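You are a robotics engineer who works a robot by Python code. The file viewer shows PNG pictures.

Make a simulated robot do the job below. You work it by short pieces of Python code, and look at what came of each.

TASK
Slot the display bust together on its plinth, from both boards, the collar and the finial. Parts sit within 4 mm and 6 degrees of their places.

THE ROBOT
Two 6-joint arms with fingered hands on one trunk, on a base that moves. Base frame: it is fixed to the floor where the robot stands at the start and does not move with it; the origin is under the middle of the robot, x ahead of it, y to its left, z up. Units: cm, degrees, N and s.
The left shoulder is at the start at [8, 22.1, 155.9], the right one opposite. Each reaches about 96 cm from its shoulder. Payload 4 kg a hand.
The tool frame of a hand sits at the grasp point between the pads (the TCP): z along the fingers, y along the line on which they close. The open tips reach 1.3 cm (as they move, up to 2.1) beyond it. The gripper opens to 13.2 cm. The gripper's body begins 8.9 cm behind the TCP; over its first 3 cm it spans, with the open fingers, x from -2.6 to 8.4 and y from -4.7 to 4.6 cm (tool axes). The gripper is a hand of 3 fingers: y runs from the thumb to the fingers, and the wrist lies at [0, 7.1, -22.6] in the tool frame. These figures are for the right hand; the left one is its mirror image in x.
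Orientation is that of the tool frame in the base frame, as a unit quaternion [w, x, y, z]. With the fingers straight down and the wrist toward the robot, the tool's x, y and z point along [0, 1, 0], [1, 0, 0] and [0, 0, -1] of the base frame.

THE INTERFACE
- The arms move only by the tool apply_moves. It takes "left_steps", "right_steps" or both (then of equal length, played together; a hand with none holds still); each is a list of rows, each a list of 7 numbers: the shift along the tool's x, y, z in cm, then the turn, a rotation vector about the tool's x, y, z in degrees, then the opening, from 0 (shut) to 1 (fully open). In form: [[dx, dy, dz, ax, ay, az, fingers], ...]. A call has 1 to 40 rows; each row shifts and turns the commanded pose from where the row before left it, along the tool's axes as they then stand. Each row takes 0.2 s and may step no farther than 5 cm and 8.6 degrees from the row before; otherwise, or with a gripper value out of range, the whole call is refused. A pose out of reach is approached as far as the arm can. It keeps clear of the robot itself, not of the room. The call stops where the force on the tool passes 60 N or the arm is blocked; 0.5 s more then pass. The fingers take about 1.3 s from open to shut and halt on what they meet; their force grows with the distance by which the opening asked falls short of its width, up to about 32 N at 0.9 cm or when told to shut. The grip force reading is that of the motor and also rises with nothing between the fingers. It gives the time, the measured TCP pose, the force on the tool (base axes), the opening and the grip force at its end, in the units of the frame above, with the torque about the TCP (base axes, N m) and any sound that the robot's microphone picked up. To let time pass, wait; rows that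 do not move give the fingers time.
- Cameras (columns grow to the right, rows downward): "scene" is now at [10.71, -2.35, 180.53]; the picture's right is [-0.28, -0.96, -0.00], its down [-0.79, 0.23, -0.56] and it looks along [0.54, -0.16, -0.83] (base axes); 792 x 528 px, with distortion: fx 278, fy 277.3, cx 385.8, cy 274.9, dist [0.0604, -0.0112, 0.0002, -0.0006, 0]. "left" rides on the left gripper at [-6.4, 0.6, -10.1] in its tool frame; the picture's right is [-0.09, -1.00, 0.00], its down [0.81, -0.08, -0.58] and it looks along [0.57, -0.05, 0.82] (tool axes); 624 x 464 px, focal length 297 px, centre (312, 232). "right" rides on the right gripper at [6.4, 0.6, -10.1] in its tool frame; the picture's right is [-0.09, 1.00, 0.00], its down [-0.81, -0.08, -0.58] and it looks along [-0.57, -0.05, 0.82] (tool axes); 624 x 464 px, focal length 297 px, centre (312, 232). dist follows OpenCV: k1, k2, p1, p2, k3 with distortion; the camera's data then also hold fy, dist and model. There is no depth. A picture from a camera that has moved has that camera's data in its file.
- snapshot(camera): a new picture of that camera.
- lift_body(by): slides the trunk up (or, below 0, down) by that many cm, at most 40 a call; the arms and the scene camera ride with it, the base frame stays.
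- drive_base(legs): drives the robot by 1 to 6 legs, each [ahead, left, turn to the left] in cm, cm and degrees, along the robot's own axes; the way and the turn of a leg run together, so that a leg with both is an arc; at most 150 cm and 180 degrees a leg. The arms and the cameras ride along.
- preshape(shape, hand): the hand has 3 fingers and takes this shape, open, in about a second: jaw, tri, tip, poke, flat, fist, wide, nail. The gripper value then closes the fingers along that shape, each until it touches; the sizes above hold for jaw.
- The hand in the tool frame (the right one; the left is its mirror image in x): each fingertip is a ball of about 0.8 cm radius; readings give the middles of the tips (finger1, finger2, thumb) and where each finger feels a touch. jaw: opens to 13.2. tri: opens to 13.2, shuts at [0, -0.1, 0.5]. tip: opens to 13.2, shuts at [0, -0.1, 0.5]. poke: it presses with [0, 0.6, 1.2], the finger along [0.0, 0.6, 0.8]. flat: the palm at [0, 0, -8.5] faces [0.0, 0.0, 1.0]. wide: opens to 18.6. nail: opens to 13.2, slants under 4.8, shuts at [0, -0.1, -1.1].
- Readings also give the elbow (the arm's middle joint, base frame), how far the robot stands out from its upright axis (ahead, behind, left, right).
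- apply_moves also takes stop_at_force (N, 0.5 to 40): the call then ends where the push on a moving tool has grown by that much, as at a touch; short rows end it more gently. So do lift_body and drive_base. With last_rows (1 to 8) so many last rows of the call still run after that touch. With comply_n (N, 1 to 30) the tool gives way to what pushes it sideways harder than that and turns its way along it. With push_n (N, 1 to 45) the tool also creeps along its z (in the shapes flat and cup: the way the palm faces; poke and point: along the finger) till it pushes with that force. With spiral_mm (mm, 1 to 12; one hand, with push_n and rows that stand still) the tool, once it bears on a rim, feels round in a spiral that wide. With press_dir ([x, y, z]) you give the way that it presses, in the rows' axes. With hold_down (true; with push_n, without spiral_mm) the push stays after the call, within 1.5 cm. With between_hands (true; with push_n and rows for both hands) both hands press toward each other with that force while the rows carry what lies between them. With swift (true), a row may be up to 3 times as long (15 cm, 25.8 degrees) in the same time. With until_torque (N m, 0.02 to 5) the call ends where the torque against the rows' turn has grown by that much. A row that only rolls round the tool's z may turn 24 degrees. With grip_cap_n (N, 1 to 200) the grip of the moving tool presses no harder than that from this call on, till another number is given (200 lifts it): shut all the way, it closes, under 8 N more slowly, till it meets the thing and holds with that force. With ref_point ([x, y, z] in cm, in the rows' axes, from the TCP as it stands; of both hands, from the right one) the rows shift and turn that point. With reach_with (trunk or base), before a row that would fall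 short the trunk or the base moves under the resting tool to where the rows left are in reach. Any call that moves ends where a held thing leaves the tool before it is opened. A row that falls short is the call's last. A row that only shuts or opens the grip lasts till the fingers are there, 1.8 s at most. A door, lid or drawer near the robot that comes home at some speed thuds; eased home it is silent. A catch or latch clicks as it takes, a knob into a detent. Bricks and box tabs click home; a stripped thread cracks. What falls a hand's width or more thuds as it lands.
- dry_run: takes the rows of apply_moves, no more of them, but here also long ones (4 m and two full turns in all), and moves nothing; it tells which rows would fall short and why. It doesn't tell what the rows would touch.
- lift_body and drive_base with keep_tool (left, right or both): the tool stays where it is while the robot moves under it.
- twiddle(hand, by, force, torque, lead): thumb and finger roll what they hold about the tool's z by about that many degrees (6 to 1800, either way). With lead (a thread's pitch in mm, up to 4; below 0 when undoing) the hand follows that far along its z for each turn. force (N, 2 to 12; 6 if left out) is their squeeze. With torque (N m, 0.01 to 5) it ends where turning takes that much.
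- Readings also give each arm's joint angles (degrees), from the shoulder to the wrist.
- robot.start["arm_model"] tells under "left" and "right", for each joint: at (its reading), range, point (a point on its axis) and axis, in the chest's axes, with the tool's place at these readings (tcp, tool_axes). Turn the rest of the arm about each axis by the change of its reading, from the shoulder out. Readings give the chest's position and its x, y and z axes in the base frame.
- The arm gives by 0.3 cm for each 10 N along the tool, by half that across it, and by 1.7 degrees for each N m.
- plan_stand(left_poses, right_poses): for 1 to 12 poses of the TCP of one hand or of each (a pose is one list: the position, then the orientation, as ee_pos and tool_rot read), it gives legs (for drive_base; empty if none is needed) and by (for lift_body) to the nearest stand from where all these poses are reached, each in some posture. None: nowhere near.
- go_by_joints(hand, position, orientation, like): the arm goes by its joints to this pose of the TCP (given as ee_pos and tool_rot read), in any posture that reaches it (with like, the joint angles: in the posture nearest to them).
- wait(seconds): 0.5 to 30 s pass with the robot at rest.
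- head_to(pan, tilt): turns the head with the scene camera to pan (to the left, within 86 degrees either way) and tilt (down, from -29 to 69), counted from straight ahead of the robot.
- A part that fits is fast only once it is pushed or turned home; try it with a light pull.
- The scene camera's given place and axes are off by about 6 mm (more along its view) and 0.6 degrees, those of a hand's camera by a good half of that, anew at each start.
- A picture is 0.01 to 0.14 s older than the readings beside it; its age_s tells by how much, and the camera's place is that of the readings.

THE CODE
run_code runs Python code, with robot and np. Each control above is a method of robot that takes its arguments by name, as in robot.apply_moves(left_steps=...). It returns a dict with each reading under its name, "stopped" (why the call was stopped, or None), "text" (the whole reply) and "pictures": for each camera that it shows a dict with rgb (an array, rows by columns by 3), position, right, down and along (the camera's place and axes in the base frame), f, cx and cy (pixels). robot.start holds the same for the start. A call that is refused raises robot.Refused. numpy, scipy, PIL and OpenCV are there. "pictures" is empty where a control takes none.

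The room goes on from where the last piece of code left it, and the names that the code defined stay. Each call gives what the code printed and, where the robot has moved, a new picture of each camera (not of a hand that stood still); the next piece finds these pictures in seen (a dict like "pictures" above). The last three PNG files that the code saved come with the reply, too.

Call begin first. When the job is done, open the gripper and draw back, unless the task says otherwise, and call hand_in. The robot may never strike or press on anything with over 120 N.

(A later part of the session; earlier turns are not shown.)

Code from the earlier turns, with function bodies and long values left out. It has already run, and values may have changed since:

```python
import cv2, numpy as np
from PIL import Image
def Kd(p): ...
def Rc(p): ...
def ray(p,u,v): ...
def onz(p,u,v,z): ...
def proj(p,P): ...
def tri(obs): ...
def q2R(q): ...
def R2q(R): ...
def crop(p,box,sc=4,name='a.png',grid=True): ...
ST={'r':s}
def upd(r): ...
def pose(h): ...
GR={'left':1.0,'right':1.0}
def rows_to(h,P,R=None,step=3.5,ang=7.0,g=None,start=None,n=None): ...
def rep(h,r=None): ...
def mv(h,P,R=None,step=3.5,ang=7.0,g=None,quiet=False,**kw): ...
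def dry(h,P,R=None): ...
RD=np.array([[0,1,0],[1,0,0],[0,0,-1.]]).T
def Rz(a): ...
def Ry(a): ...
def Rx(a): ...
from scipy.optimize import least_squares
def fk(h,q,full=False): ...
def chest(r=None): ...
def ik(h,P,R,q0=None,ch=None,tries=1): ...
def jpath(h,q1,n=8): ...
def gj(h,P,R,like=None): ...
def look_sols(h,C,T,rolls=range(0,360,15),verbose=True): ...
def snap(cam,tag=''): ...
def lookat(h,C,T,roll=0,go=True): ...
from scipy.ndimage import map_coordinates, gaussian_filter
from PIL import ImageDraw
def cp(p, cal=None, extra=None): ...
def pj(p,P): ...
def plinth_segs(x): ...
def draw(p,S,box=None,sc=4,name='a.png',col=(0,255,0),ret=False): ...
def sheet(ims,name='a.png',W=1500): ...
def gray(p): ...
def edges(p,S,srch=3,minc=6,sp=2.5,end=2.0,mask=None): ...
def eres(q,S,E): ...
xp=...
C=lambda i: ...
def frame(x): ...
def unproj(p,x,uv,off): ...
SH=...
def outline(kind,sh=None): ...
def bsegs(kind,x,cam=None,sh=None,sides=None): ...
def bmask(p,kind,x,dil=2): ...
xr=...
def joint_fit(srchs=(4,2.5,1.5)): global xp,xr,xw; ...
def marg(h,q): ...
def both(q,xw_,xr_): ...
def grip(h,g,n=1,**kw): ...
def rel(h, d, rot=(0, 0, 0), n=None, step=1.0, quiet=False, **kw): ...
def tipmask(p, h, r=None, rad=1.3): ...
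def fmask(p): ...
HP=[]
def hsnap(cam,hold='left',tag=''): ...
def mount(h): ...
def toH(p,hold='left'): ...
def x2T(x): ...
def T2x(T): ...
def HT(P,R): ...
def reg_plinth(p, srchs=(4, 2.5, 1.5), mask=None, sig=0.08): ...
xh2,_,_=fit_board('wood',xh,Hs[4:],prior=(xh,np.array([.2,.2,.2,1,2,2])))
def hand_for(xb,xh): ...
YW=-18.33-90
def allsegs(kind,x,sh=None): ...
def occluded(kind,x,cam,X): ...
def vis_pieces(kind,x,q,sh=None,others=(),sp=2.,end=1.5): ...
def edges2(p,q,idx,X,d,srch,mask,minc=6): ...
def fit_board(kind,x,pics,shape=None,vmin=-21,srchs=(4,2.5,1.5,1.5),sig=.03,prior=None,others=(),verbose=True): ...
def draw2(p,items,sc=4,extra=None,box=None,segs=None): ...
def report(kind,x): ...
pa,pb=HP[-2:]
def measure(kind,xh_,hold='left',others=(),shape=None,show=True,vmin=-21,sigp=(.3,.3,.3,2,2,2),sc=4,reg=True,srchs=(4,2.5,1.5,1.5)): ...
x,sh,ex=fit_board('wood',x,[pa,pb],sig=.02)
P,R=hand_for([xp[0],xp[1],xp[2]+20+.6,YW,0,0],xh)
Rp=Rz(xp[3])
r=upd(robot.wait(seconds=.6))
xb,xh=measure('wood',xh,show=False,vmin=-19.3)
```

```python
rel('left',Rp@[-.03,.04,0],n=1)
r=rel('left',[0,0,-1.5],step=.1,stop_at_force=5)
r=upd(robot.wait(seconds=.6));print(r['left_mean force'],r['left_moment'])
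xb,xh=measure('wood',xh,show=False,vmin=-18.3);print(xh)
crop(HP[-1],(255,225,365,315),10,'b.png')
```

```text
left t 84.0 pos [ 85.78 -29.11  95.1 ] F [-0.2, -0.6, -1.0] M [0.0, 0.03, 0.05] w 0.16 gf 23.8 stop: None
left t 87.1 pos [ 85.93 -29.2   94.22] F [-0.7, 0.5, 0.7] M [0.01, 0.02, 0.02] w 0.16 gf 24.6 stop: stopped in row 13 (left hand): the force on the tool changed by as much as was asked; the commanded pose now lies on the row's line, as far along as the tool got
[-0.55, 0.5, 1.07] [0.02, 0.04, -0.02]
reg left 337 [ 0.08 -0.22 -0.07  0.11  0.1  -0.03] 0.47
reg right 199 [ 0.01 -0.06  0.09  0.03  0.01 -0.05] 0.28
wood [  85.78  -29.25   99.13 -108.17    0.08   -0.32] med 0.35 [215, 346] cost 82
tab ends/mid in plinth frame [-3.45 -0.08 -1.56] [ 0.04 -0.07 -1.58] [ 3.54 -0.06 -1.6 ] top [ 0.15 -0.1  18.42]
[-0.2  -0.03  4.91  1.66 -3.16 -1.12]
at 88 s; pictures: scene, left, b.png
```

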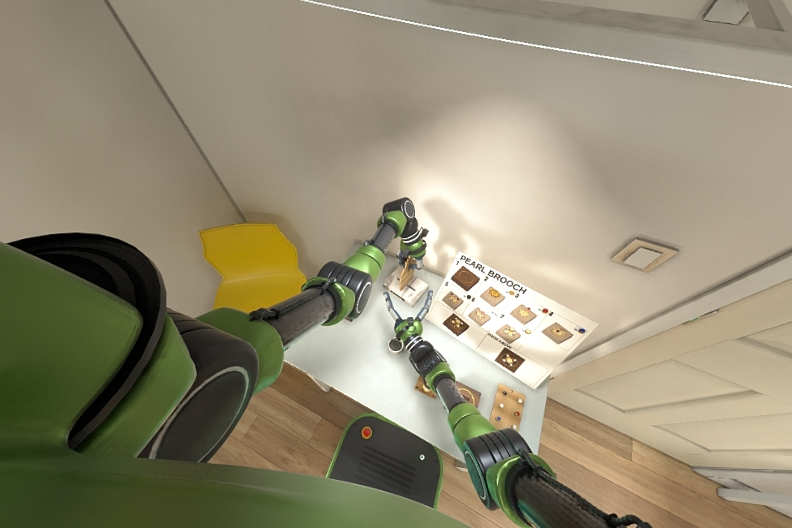

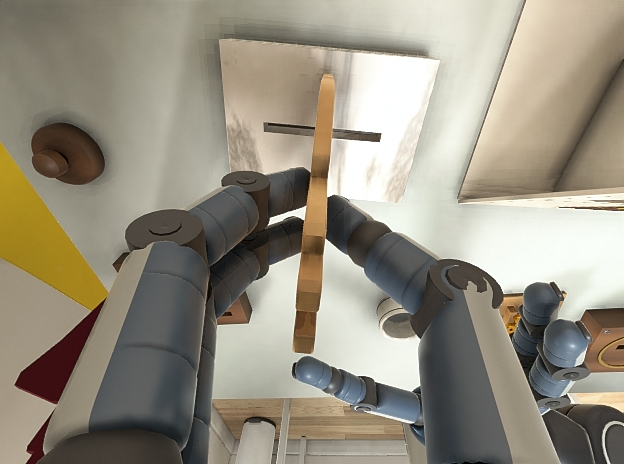

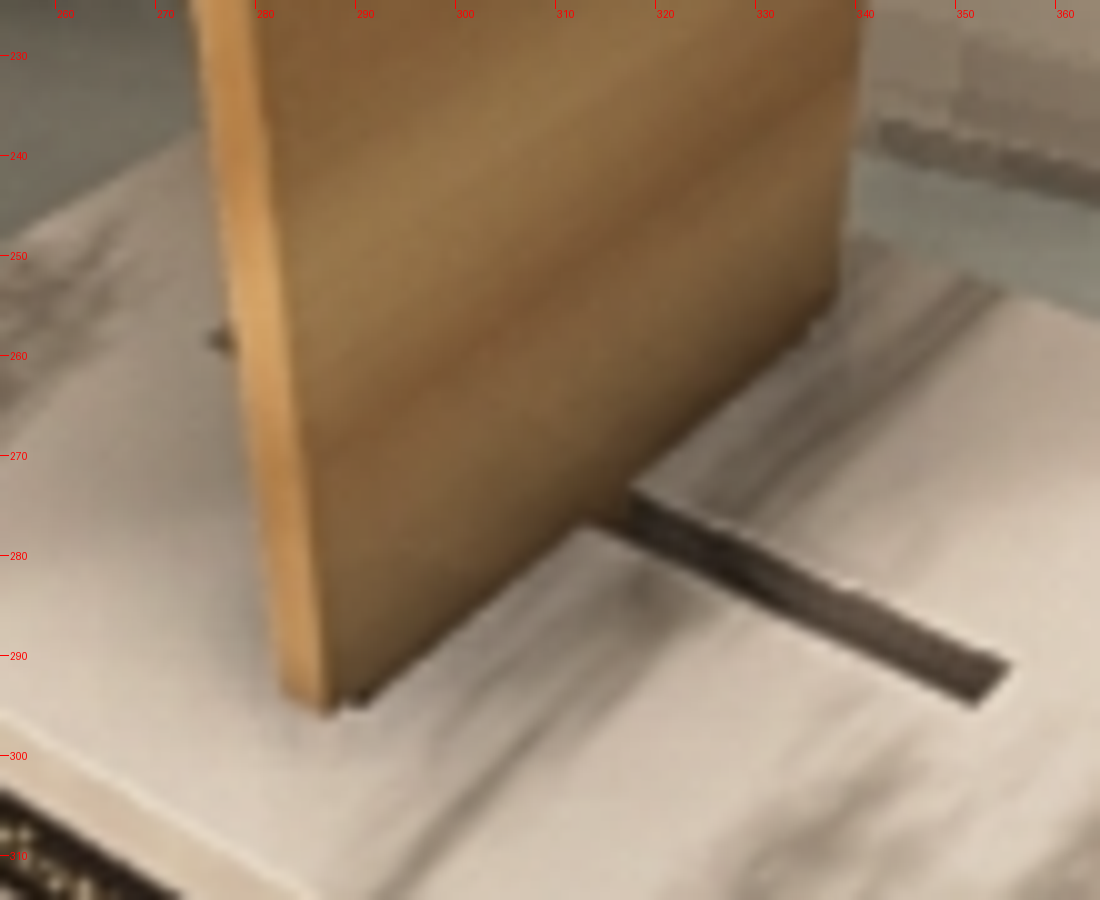

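```python
r=upd(robot.apply_moves(left_steps=[[0,0,0,0,0,0,g] for g in(.04,.07,.1,.15,.22,.28)]));GR['left']=.28;rep('left')
rel('left',[0,0,9],step=1.5,stop_at_force=4)
upd(robot.wait(seconds=.5))
pa=hsnap('left');pb=hsnap('right')
for p in(pa,pb): reg_plinth(p,mask=bmask(p,'wood',xb,5))
xW,_,ex=fit_board('wood',xb,[pa,pb],sig=.02,vmin=-18.3,srchs=(6,4,2.5,1.5));report('wood',xW)
sheet([draw2(p,[('wood',xW)],extra=p['extra']+e,sc=3) for p,e in zip((pa,pb),ex)])
```

```text
left t 90.3 pos [ 85.89 -29.34  94.23] F [-0.6, 0.0, -0.4] M [0.02, 0.03, 0.0] w 3.76 gf 0.0 stop: None
left t 94.4 pos [ 86.02 -29.15 103.2 ] F [1.3, -0.6, -0.4] M [0.04, 0.01, -0.04] w 3.78 gf 0.0 stop: None
reg left 293 [ 0.09 -0.06 -0.02  0.07  0.1  -0.03] 0.43
reg right 200 [ 0.01 -0.08  0.06  0.03 -0.01  0.  ] 0.27
wood [  85.75  -29.21   99.17 -107.92   -0.06   -0.39] med 0.36 [137, 493] cost 85
tab ends/mid in plinth frame [-3.51 -0.12 -1.52] [-0.02 -0.09 -1.54] [ 3.47 -0.07 -1.57] top [ 0.12 -0.07 18.46]
at 95 s; pictures: scene, left, a.png
```

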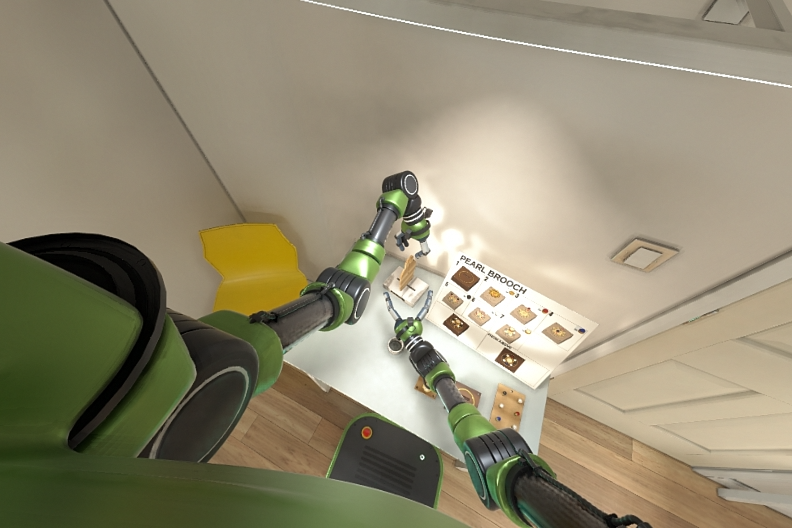

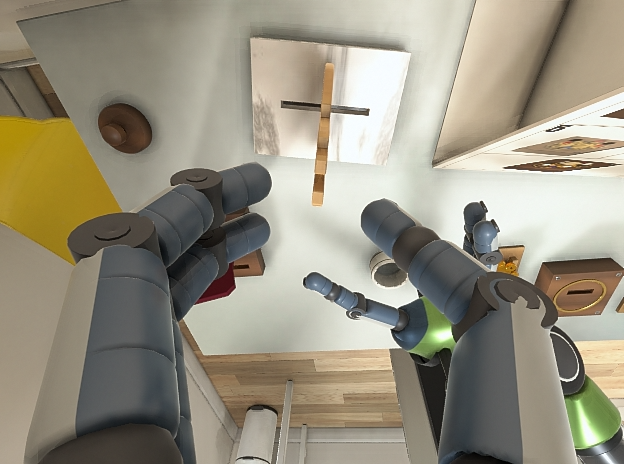

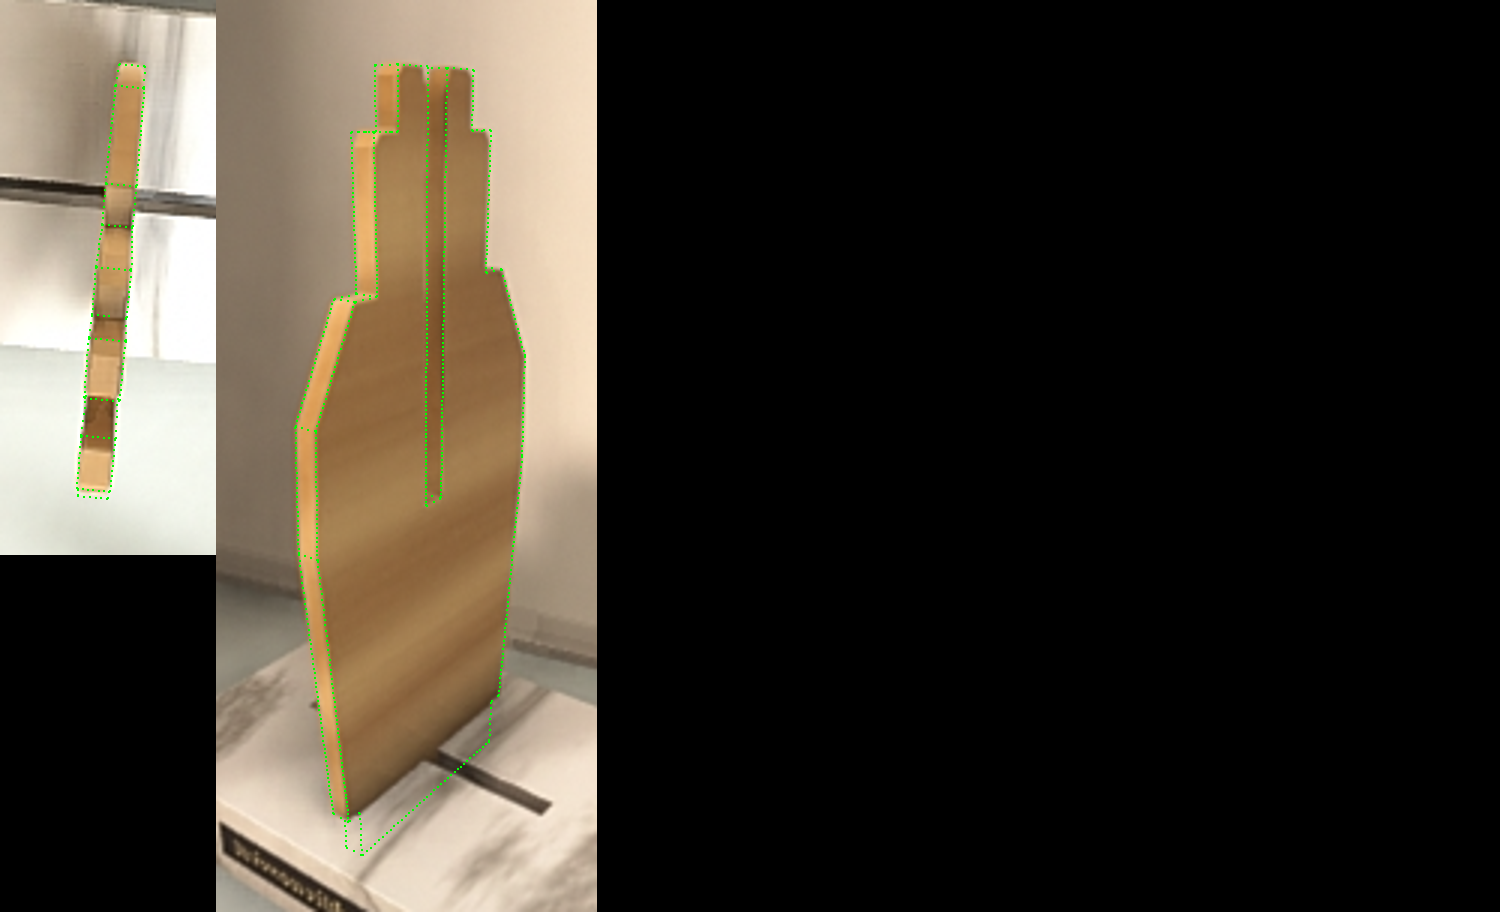

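```python
o_,Rr_=frame(xr);Pg=o_+Rr_@[0,3.7,-6.05];Rg=Rz(174)@RD;print(Pg)
for z in (93,100,108,115):
    print(z,ik('left',[Pg[0],Pg[1],z],Rg,q0=[20,6,0,95,18,-65,152]),ik('left',[86.8,-25.6,z],Rz(161.7)@RD,q0=[-5,21,0,75,10,-58,160]))
rel('left',[0,0,3],step=1.5)
mv('left',[80,-17,106],Rz(125)@RD,ang=6)
mv('left',[Pg[0],Pg[1],103],Rg,ang=6,g=.25)
lookat('right',[58,-36,104],[76,-10,92])
pa=hsnap('left');pb=hsnap('right')
xr2,_,ex=fit_board('red',xr,[pa,pb],sig=.05,vmin=-18.2)
sheet([draw2(p,[('red',xr2)],extra=p['extra']+e,sc=3) for p,e in zip((pa,pb),ex)])
```

```text
[74.36 -5.48 92.37]
93 (array([ 22.75,   7.37,   0.  ,  88.02,  20.81, -60.77, 146.46]), np.float64(3.259669609415764e-12)) (array([ -2.25,  23.13,   0.  ,  66.  ,  13.28, -51.07, 158.91]), np.float64(6.534155611346733e-14))
100 (array([ 22.73,   8.26,   0.  ,  98.61,  19.06, -71.57, 150.75]), np.float64(7.623521372837745e-13)) (array([ -2.26,  22.86,   0.  ,  78.1 ,  11.6 , -62.62, 161.96]), np.float64(4.6918970530370075e-14))
108 (array([ 22.72,  11.81,   0.  , 107.91,  18.15, -83.74, 154.95]), np.float64(1.1240167259190982e-12)) (array([ -2.28,  25.26,   0.  ,  87.94,  10.66, -74.63, 164.51]), np.float64(1.758294988712042e-12))
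115 (array([ 22.7 ,  17.01,   0.  , 113.79,  18.08, -94.28, 158.41]), np.float64(4.267609585603006e-14)) (array([ -2.29,  29.31,   0.  ,  93.86,  10.32, -84.43, 166.37]), np.float64(5.674755032801331e-10))
left t 95.9 pos [ 85.7  -29.08 106.23] F [-1.0, 0.0, -0.5] M [-0.01, 0.01, -0.01] w 3.78 gf 0.0 stop: None
left t 98.5 pos [ 79.93 -16.86 106.12] F [0.4, -0.2, -0.1] M [0.03, -0.01, -0.03] w 3.79 gf 0.0 stop: None
left t 101.5 pos [ 74.38  -5.44 103.07] F [0.7, -0.6, -0.3] M [0.0, -0.02, -0.02] w 3.19 gf 0.1 stop: None
tcp [ 64.56 -26.57  99.98] z [0.55 0.8  0.25] [-29.   5.   0.  54. 110. -74. -49.] 0.0 tips [ 70.87 -30.57 100.77] [ 58.79 -21.77  99.44]
right t 103.2 pos [ 64.5  -26.64  99.96] F [-0.8, 0.5, -0.2] M [-0.02, -0.06, 0.01] w 13.19 gf 0.0 stop: None
red [74.08 -9.19 98.3  -6.07  0.08  0.03] med 0.37 [270, 267] cost 87
at 103 s; pictures: scene, right, left, a.png
```

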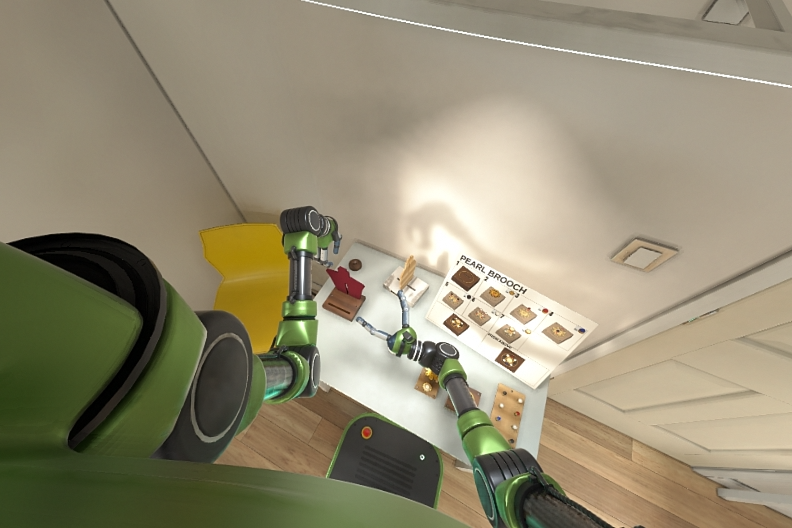

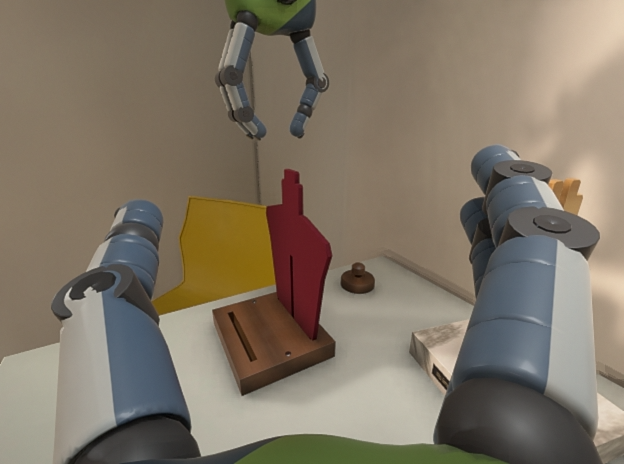

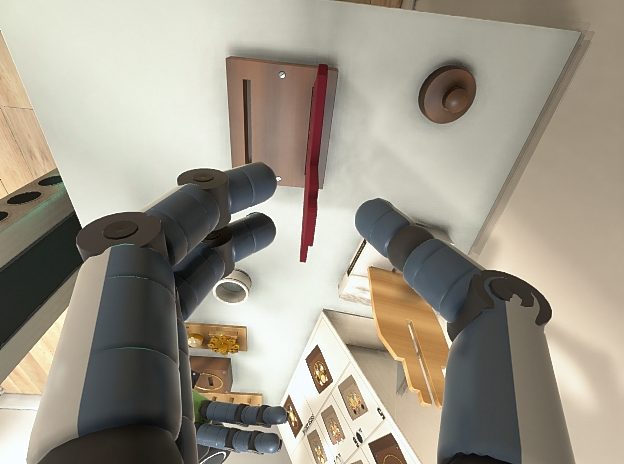

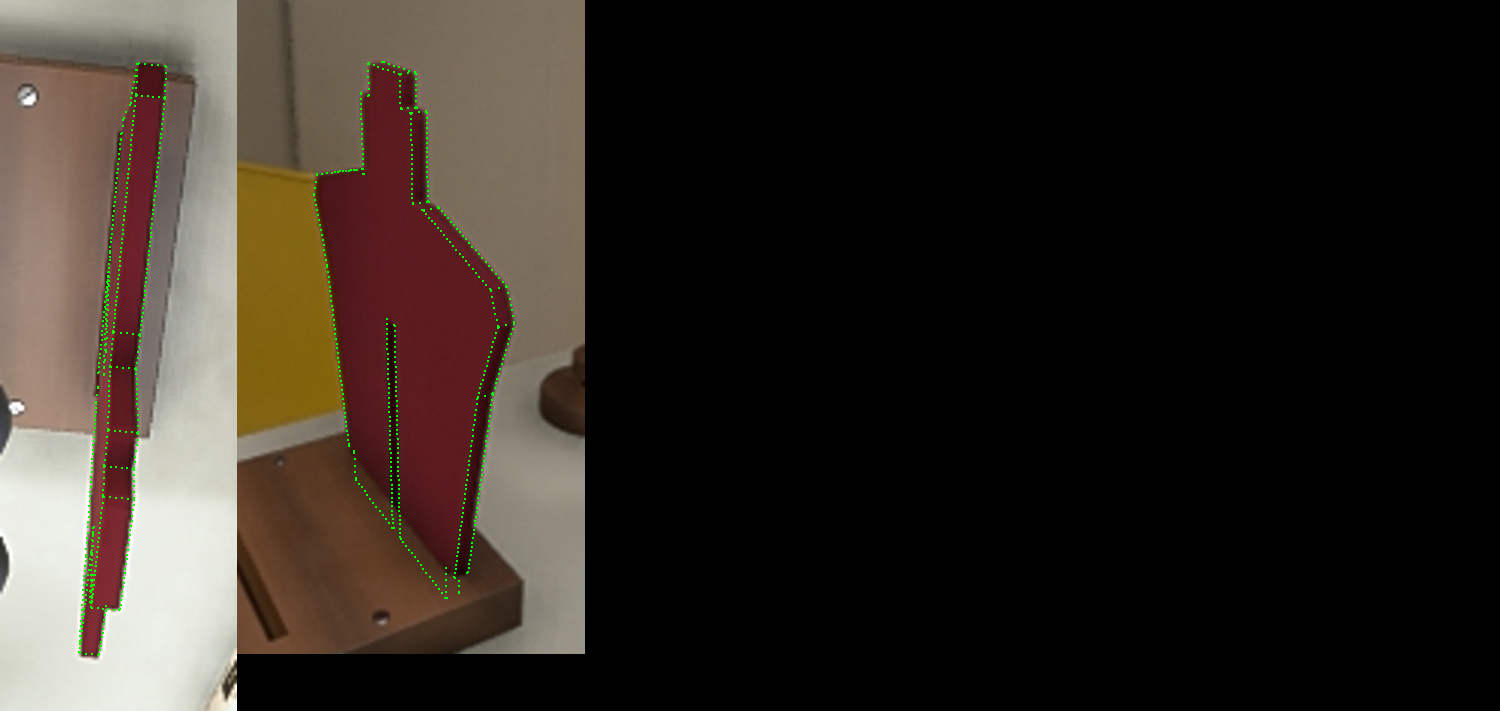

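```python
Rg2=Rz(-6)@Ry(3.5)@Rz(180)@RD
Pg=np.array([74.48,-5.5,92.35])
mv('left',Pg+[0,0,8],Rg2,step=1.5)
mv('left',Pg,Rg2,step=1,stop_at_force=4)
pa=snap('left');Image.fromarray(pa['rgb']).save('a.png')
```

```text
left t 104.1 pos [ 74.59  -5.63 100.29] F [-0.3, 0.1, 0.2] M [-0.01, 0.01, -0.02] w 3.19 gf 0.0 stop: None
left t 107.8 pos [74.4  -5.67 92.32] F [-0.6, 0.3, 0.5] M [0.0, 0.01, 0.02] w 3.19 gf 0.1 stop: None
at 108 s; pictures: scene, left, a.png
```

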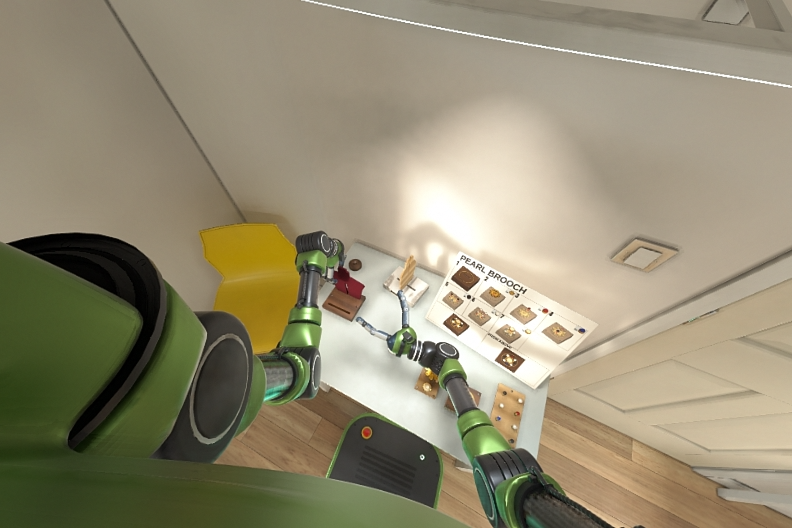

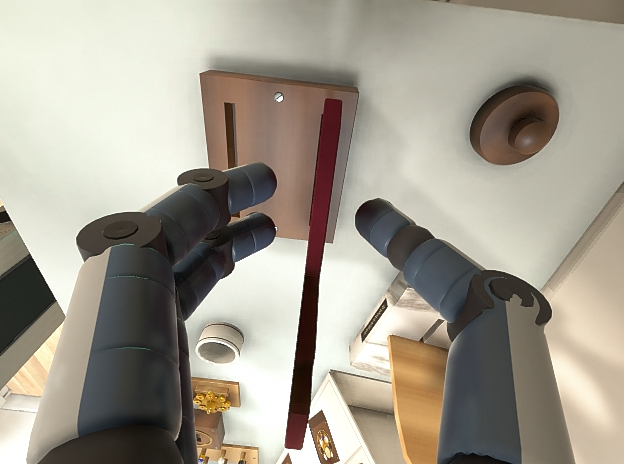

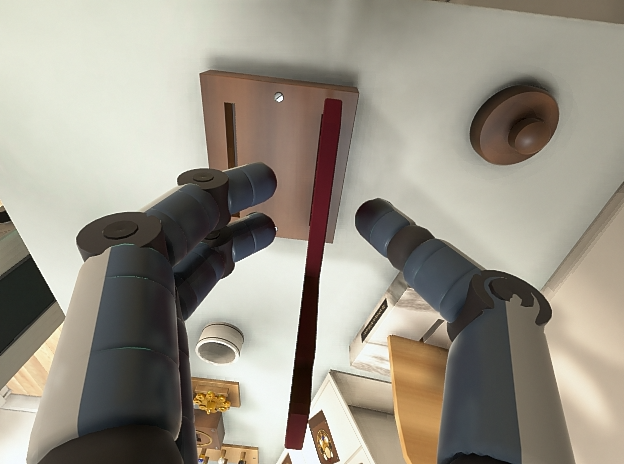

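```python
r=upd(robot.apply_moves(left_steps=[[0,0,0,0,0,0,g] for g in(.18,.12,.08)]))
r=grip('left',0,3,grip_cap_n=28)
xh=T2x(np.linalg.inv(HT(*pose('left')))@x2T(xr2));print(xh)
rel('left',[0,0,5],step=.6,stop_at_force=8)
r=upd(robot.wait(seconds=1));print(r['left_mean force'],r['left_touch'],r['left_fingertips'])
SH['red'][[1,15]]=[-18.4,-20.0]
xb,xh=measure('red',xh,reg=False,sc=3,srchs=(7,4,2.5,1.5,1.5),shape=[0,1,14,15]);print(xh)
```

```text
left t 111.1 pos [74.37 -5.63 92.29] F [-1.1, 0.3, -1.0] M [0.02, 0.03, 0.02] w 0.93 gf 27.4 stop: None
[[-1.14, 0.93, 0.37], [1.31, 0.86, 0.31], [0.01, -0.79, 0.13]] {'left_touch': [[-1.14, 0.29, 0.27], [1.24, 0.43, 0.27], [0.02, -0.21, 0.23]]}
[-0.29 -3.54  6.02 -0.06 -3.5  -0.27]
left t 113.6 pos [74.43 -5.82 97.32] F [-0.6, 0.3, -0.2] M [0.07, 0.0, 0.03] w 0.96 gf 28.5 stop: None
[0.11, -0.13, -0.54] [[-1.15, 0.29, 0.2], [1.2, 0.33, 0.26], [-0.02, -0.19, 0.23]] [[-1.14, 0.93, 0.37], [1.19, 0.88, 0.35], [0.01, -0.79, 0.13]]
red [ 74.19  -9.49 103.29  -4.93  -0.26   1.17] med 0.73 [105, 183] cost 125
[  5.18 -18.42   6.76  -9.84   7.95  -6.76   2.96  -4.41   2.15  -1.2    1.34   0.37  -9.84   0.3    4.33 -20.41   7.48  -5.71]
tab ends/mid in plinth frame [-16.07  11.23   2.09] [-17.07  15.44   2.17] [-18.08  19.65   2.26] top [-17.07  15.02  22.58]
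[-0.22 -3.67  6.    1.08 -3.76  0.72]
at 115 s; pictures: scene, left, a.png
```

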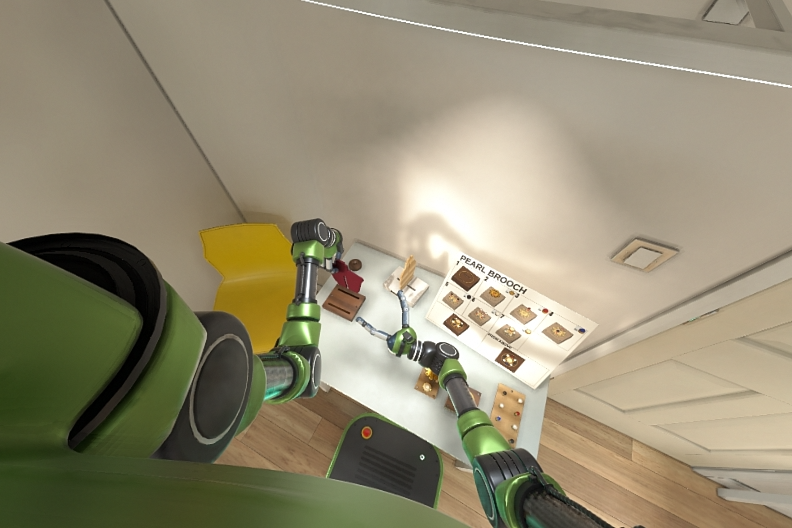

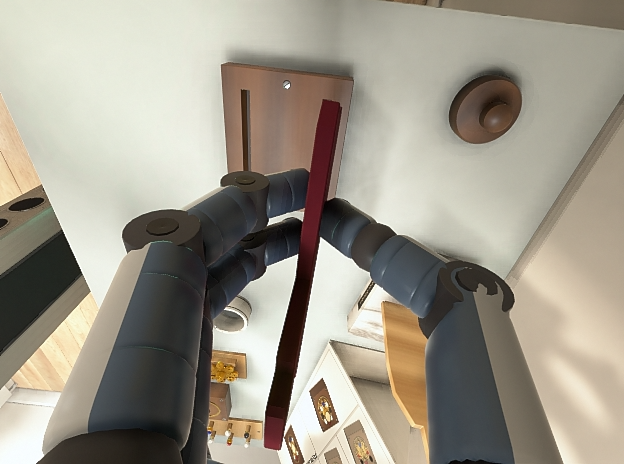

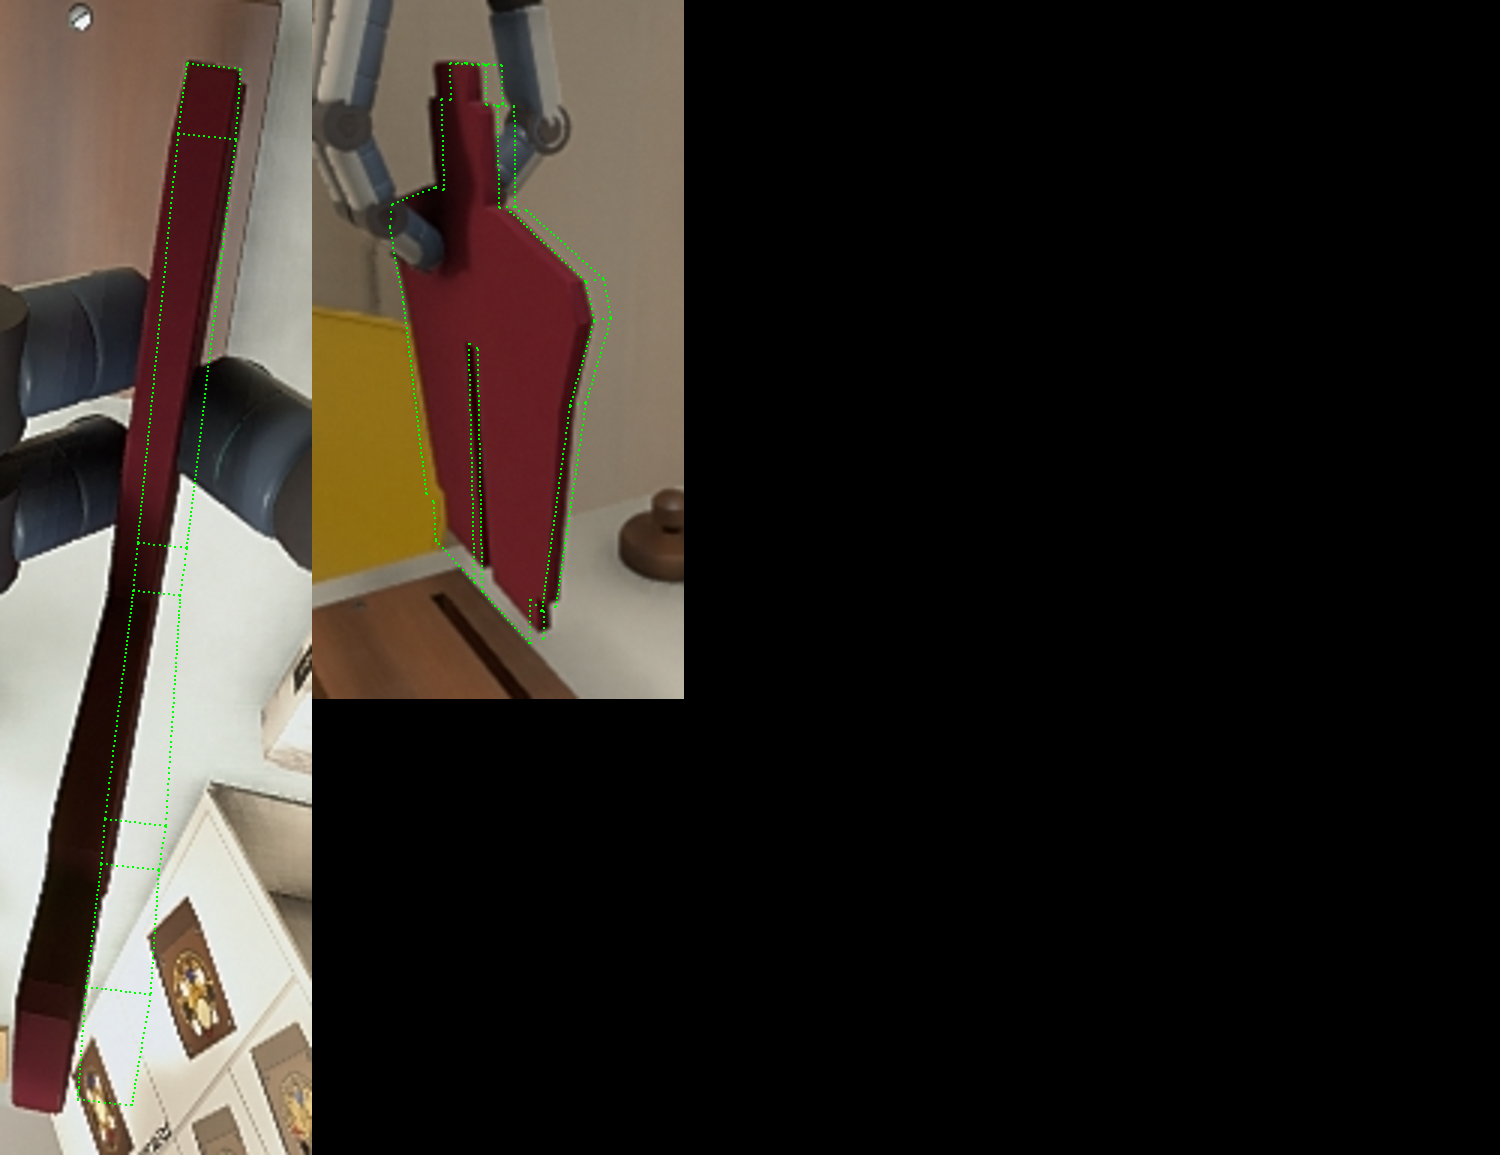

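```python
SH['red'][[0,1,14,15]]=[5.1,-18.4,4.48,-20.0]
def multi(kind,x0,pics,others=(),leans=(-6,-4,-2,0,2),yaws=(-3,0,3),piv=(0,3.6,-6.4),vmin=-21):
    best=None
    for dl in leans:
        for dy in yaws:
            D=np.eye(4);D[:3,:3]=Rz(dy)@Ry(dl);D[:3,3]=np.array(piv)-D[:3,:3]@piv
            x=T2x(x2T(x0)@D)
            x,_,ex=fit_board(kind,x,pics,sig=.02,others=others,srchs=(5,3,1.5),verbose=False,prior=(x,np.array([.5,.5,.5,3,3,3])),vmin=vmin)
            sc_=0
            for p,e in zip(pics,ex):
                q=cp(p,None,p['extra']+e);idx,X,d=vis_pieces(kind,x,q,None,others);E=edges2(p,q,idx,X,d,1.5,fmask(p));sc_+=np.exp(-eres(q,allsegs(kind,x),E)**2/.8).sum()
            if best is None or sc_>best[0]:best=(sc_,x,ex)
    print(best[0],best[1]);return best[1],best[2]
pa,pb=HP[-2:]
xb,ex=multi('red',xr2+[0,0,5,0,0,0],[pa,pb],leans=(-5,-3))
xb,sh,ex=fit_board('red',xb,[pa,pb],sig=.03,shape=[0,1,14,15]);print(sh)
xh=T2x(np.linalg.inv(HT(*pose('left')))@x2T(xb));print(xh)
sheet([draw2(p,[('red',xb)],extra=p['extra']+e,sc=3) for p,e in zip((pa,pb),ex)])
```

```text
608.1157184888639 [ 73.5   -9.43 103.39  -7.07  -3.75   1.74]
red [ 73.5   -9.43 103.39  -7.05  -3.77   1.88] med 0.36 [431, 300] cost 114
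[  5.12 -18.45   6.76  -9.84   7.95  -6.76   2.96  -4.41   2.15  -1.2    1.34   0.37  -9.84   0.3    4.45 -20.14   7.48  -5.71]
[-0.91 -3.68  6.06 -1.02 -7.29  1.56]
at 115 s; pictures: a.png
```

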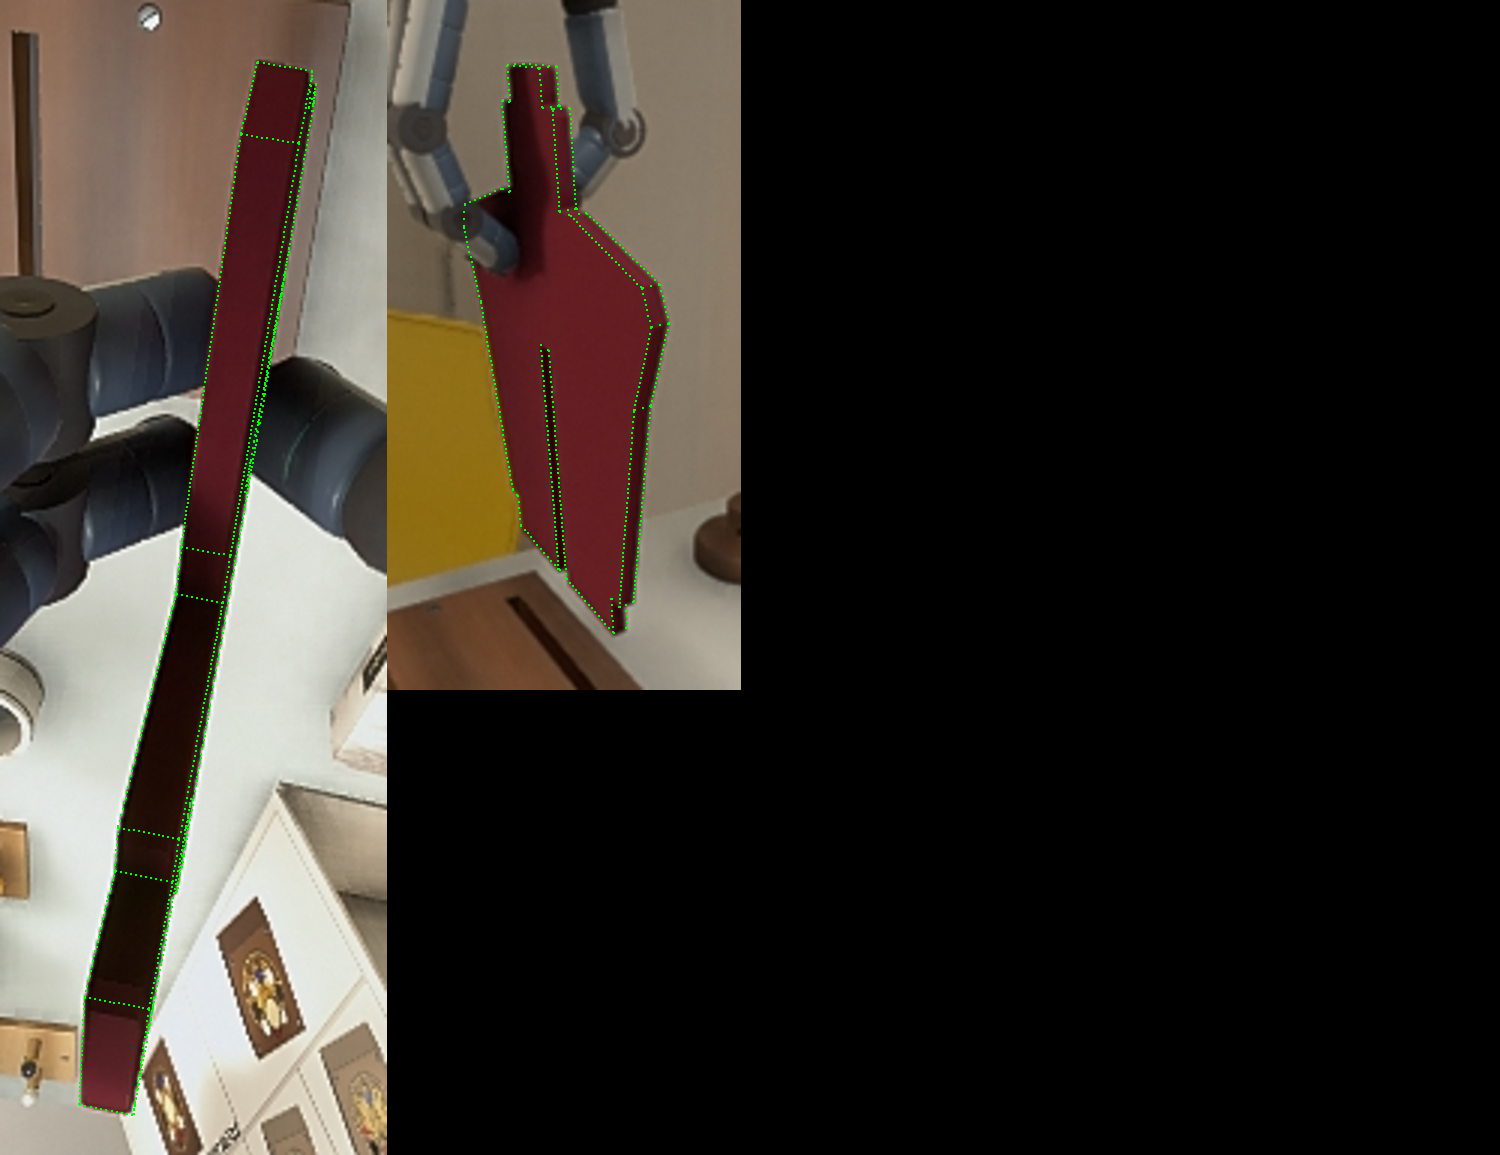

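```python
SH['red']=sh;SH['red'][15]=-20.05
YR=xp[3]
for zt in (124,121,115,108,99.1):
    P,R=hand_for([xW[0],xW[1],zt,YR,0,0],xh);print(zt,P,*ik('left',P,R))
P,R=hand_for([74,-9.4,123,-10,0,0],xh);print(P,*ik('left',P,R))
print(lookat('right',[64,-38,112],[85.7,-29,101],go=False)[0])
```

```text
124 [ 86.93 -25.88 117.78] [ -3.01  36.17   0.    88.15   8.88 -92.76 168.81] 1.7888329913850747e-13
121 [ 86.93 -25.88 114.78] [ -3.    34.09   0.    86.32   8.87 -88.91 168.2 ] 4.079340421587528e-14
115 [ 86.93 -25.88 108.78] [ -2.99  30.81   0.    81.35   9.   -80.75 166.9 ] 2.919308187577796e-14
108 [ 86.93 -25.88 101.78] [ -2.97  28.64   0.    73.05   9.44 -70.41 165.16] 8.758725527244334e-14
99.1 [ 86.93 -25.88  92.88] [ -2.96  29.3    0.    57.1   10.83 -55.37 162.12] 1.4273398469599073e-10
[ 74.69  -5.93 116.78] [  20.95   23.2     0.    108.97   17.17 -103.12  158.52] 6.7431275366772166e-12
tcp [ 74.31 -33.75 107.13] z [0.91 0.38 0.18] [-30.  -5.   0.  82. 117. -36. -40.] 0.0 tips [ 77.51 -40.51 107.9 ] [ 72.02 -26.61 106.54]
[ 74.31 -33.75 107.13]
at 115 s; pictures: none, as the robot has not moved
```

```python
P,R=hand_for([74,-9.4,122.5,-10,0,0],xh)
mv('left',P,R,step=2)
lookat('right',[61,-38,112],[85.7,-29,103])
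P,R=hand_for([xW[0],xW[1],122.5,YR,0,0],xh)
mv('left',P,R,step=1.5)
upd(robot.wait(seconds=.6));print(ST['r']['left_joint angles'],ST['r']['left_fingertips'])
```

```text
left t 117.4 pos [ 74.73  -5.85 116.48] F [0.0, 0.1, 0.3] M [0.03, 0.02, -0.02] w 0.96 gf 27.9 stop: None
tcp [ 71.92 -34.05 108.36] z [0.9  0.33 0.28] [-34.  -7.   0.  82. 131. -36. -57.] 0.0 tips [ 74.74 -40.97 109.16] [ 70.   -26.8  107.84]
right t 119.9 pos [ 72.03 -34.35 108.67] F [0.0, -0.2, -0.2] M [0.01, -0.02, -0.03] w 13.19 gf 0.0 stop: None
left t 124.0 pos [ 86.88 -25.87 116.31] F [-0.9, 0.0, -0.4] M [0.05, -0.04, -0.03] w 0.96 gf 28.1 stop: None
[-2.5, 34.3, 0.0, 89.0, 9.7, -91.7, 168.4] [[-1.14, 0.78, 0.37], [1.19, 0.88, 0.35], [0.01, -0.79, 0.13]]
at 125 s; pictures: scene, right, left
```

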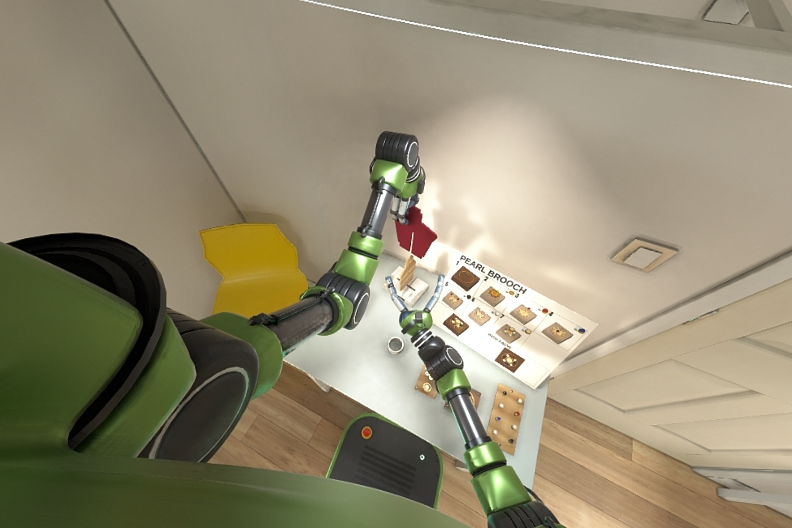

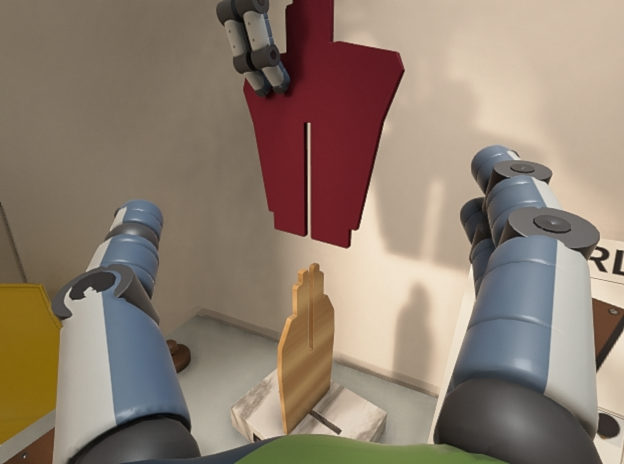

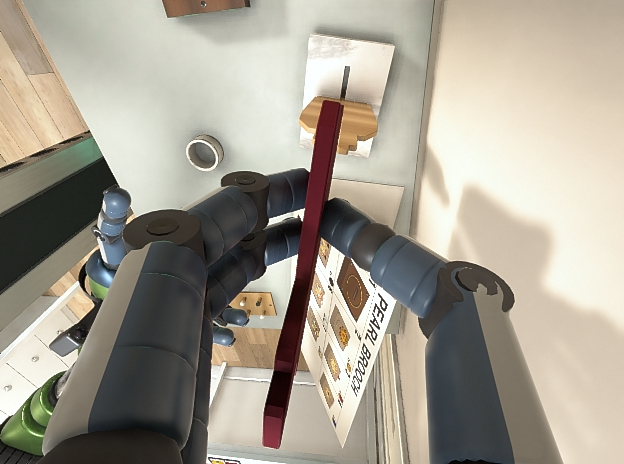

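```python
def reg_all(p,fixed,occl=(),srchs=(4,2.5,1.5),sig=.08,vmin=-18.3):
    p.setdefault('extra',np.zeros(6));S=plinth_segs(xp);m=fmask(p);m2=m.copy()
    for k,x in list(fixed)+list(occl): m2|=bmask(p,k,x,3)
    for k,x in occl: m|=bmask(p,k,x,2)
    for srch in srchs:
        E=edges(p,S,srch,mask=m2,sp=2);q=cp(p);Eb=[]
        for k,x in fixed:
            idx,X,d=vis_pieces(k,x,q,None,[f_ for f_ in fixed if f_[0]!=k]);v=X[:,2]>xp[2]+.1
            Eb.append((allsegs(k,x),edges2(p,q,idx[v],X[v],d[v],srch,m)))
        def f(e):
            q=cp(p,None,e);r=np.concatenate([eres(q,S,E)]+[eres(q,a,b) for a,b in Eb])/.6
            return np.r_[np.sign(r)*np.sqrt(np.log1p(r*r)),e/sig]
        o=least_squares(f,p['extra'],max_nfev=15);p['extra']=o.x
    print('reg',p['cam'],len(E),[len(b) for a,b in Eb],o.x,np.median(np.abs(o.fun)).round(2))
def measure_red(xh_,show=True,shape=None,vmin=-21,sc=4,srchs=(4,2.5,1.5,1.5)):
    pa=hsnap('left');pb=hsnap('right');x0=T2x(HT(*pose('left'))@x2T(xh_))
    for p in(pa,pb): reg_all(p,[('wood',xW)],[('red',x0)])
    x,sh,ex=fit_board('red',x0,[pa,pb],prior=(x0,np.array([.3,.3,.3,2,2,2])),sig=.02,shape=shape,vmin=vmin,others=[('wood',xW)],srchs=srchs)
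    if shape: print(sh);SH['red']=sh
    report('red',x);print('wood top',Rp.T@(xW[:3]-xp[:3]))
    if show: sheet([draw2(p,[('red',x),('wood',xW)],extra=p['extra']+e,sc=sc if p is pa else sc-1) for p,e in zip((pa,pb),ex)])
    return x,T2x(np.linalg.inv(HT(*pose('left')))@x2T(x))
xb,xh=measure_red(xh,sc=3,srchs=(6,4,2.5,1.5,1.5));print(xh)
```

```text
reg left 154 [77] [-0.03  0.03 -0.05  0.04 -0.06 -0.01] 0.34
reg right 92 [281] [-0.03 -0.12  0.04  0.15 -0.02  0.08] 0.33
red [ 85.52 -29.19 122.46 -18.57  -0.58   0.13] med 0.42 [457, 539] cost 167
tab ends/mid in plinth frame [ 0.08 -4.53 21.69] [ 0.09 -0.07 21.7 ] [ 0.11  4.38 21.71] top [-0.11 -0.12 41.75]
wood top [ 0.12 -0.07 18.46]
[-0.95 -3.85  6.03 -1.1  -7.73  2.12]
at 125 s; pictures: a.png
```

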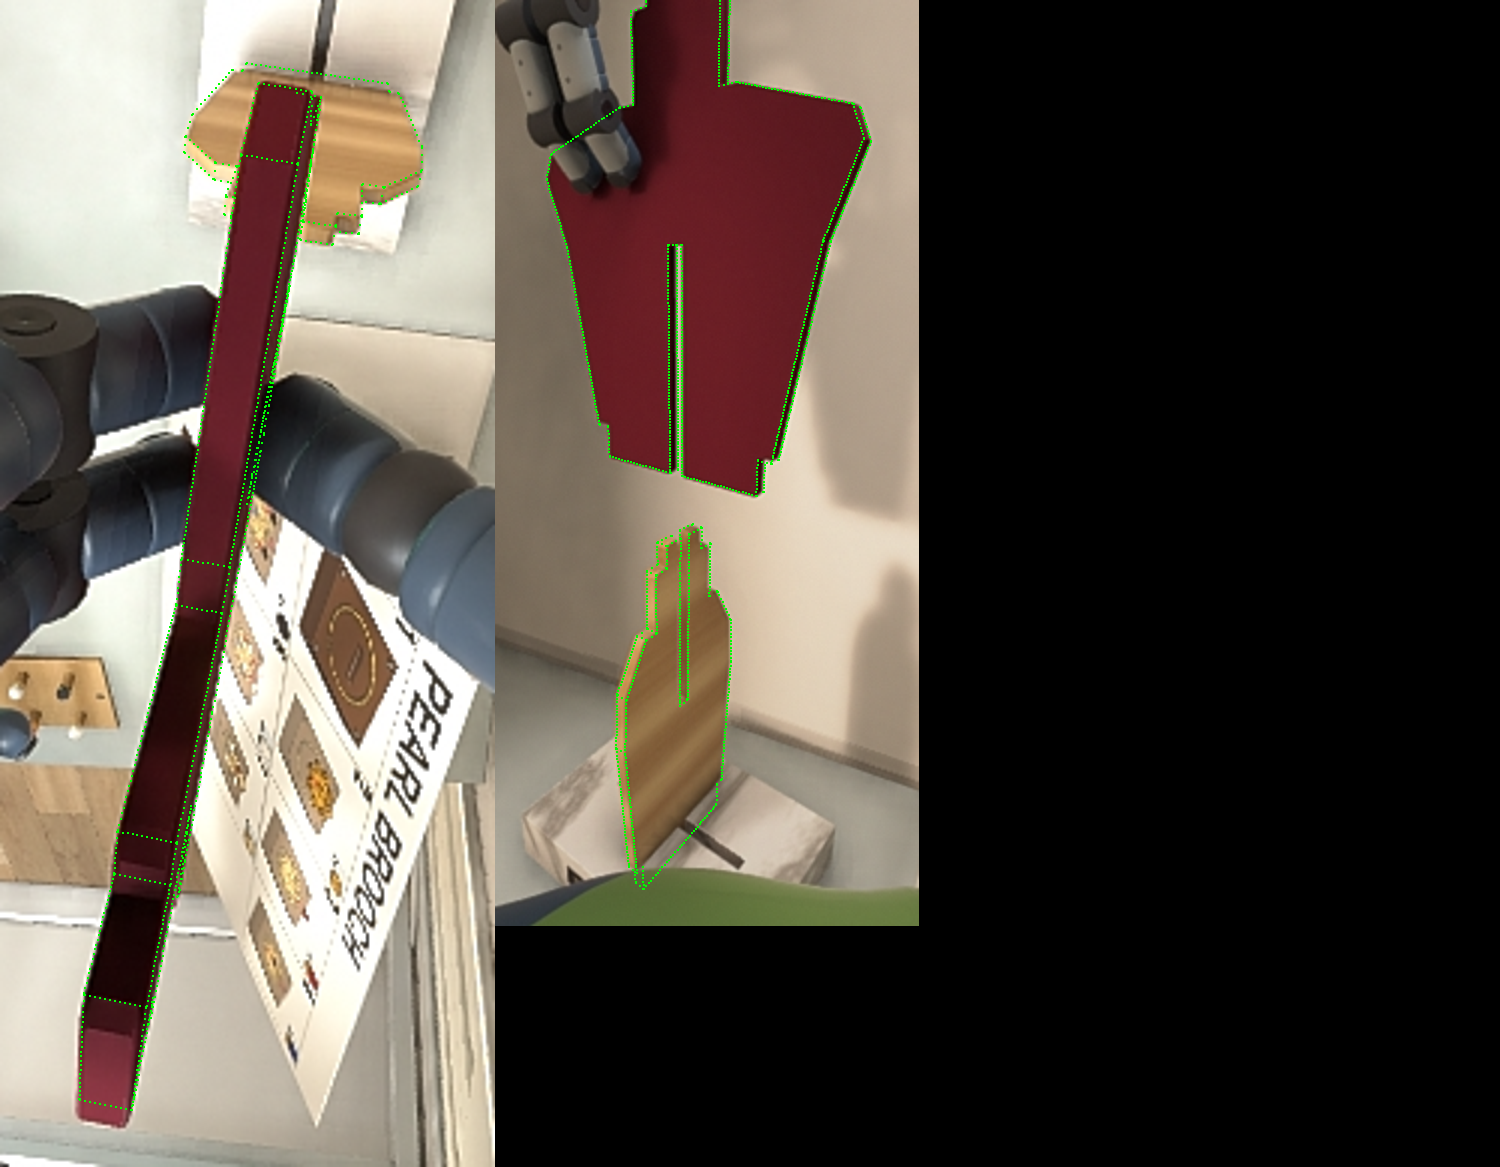

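```python
def red_to(off,xh,dxy=(0,0),**kw):
    c=xW[:3]+Rp@[dxy[0],dxy[1],0]
    P,R=hand_for([c[0],c[1],xW[2]+off,YR,0,0],xh);return mv('left',P,R,**kw)
red_to(20.9,xh,dxy=(-.05,0),step=.5,ang=.4)
upd(robot.wait(seconds=.5))
xb,xh=measure_red(xh,show=False);print(xh)
crop(HP[-1],(265,215,355,305),10,'a.png')
```

```text
left t 126.1 pos [ 86.88 -25.72 113.97] F [0.5, 0.6, -1.0] M [0.05, -0.01, 0.0] w 0.96 gf 28.1 stop: None
reg left 155 [115] [-0.08  0.06 -0.12  0.03 -0.04  0.04] 0.37
reg right 93 [284] [-0.04 -0.1   0.04  0.16 -0.    0.07] 0.32
red [ 85.64 -29.3  120.12 -18.55   0.26   0.3 ] med 0.38 [456, 561] cost 151
tab ends/mid in plinth frame [-0.07 -4.54 19.33] [-0.05 -0.08 19.36] [-0.03  4.37 19.38] top [ 0.04 -0.19 39.41]
wood top [ 0.12 -0.07 18.46]
[-0.97 -4.    5.94 -1.23 -7.78  2.36]
at 127 s; pictures: scene, left, a.png
```

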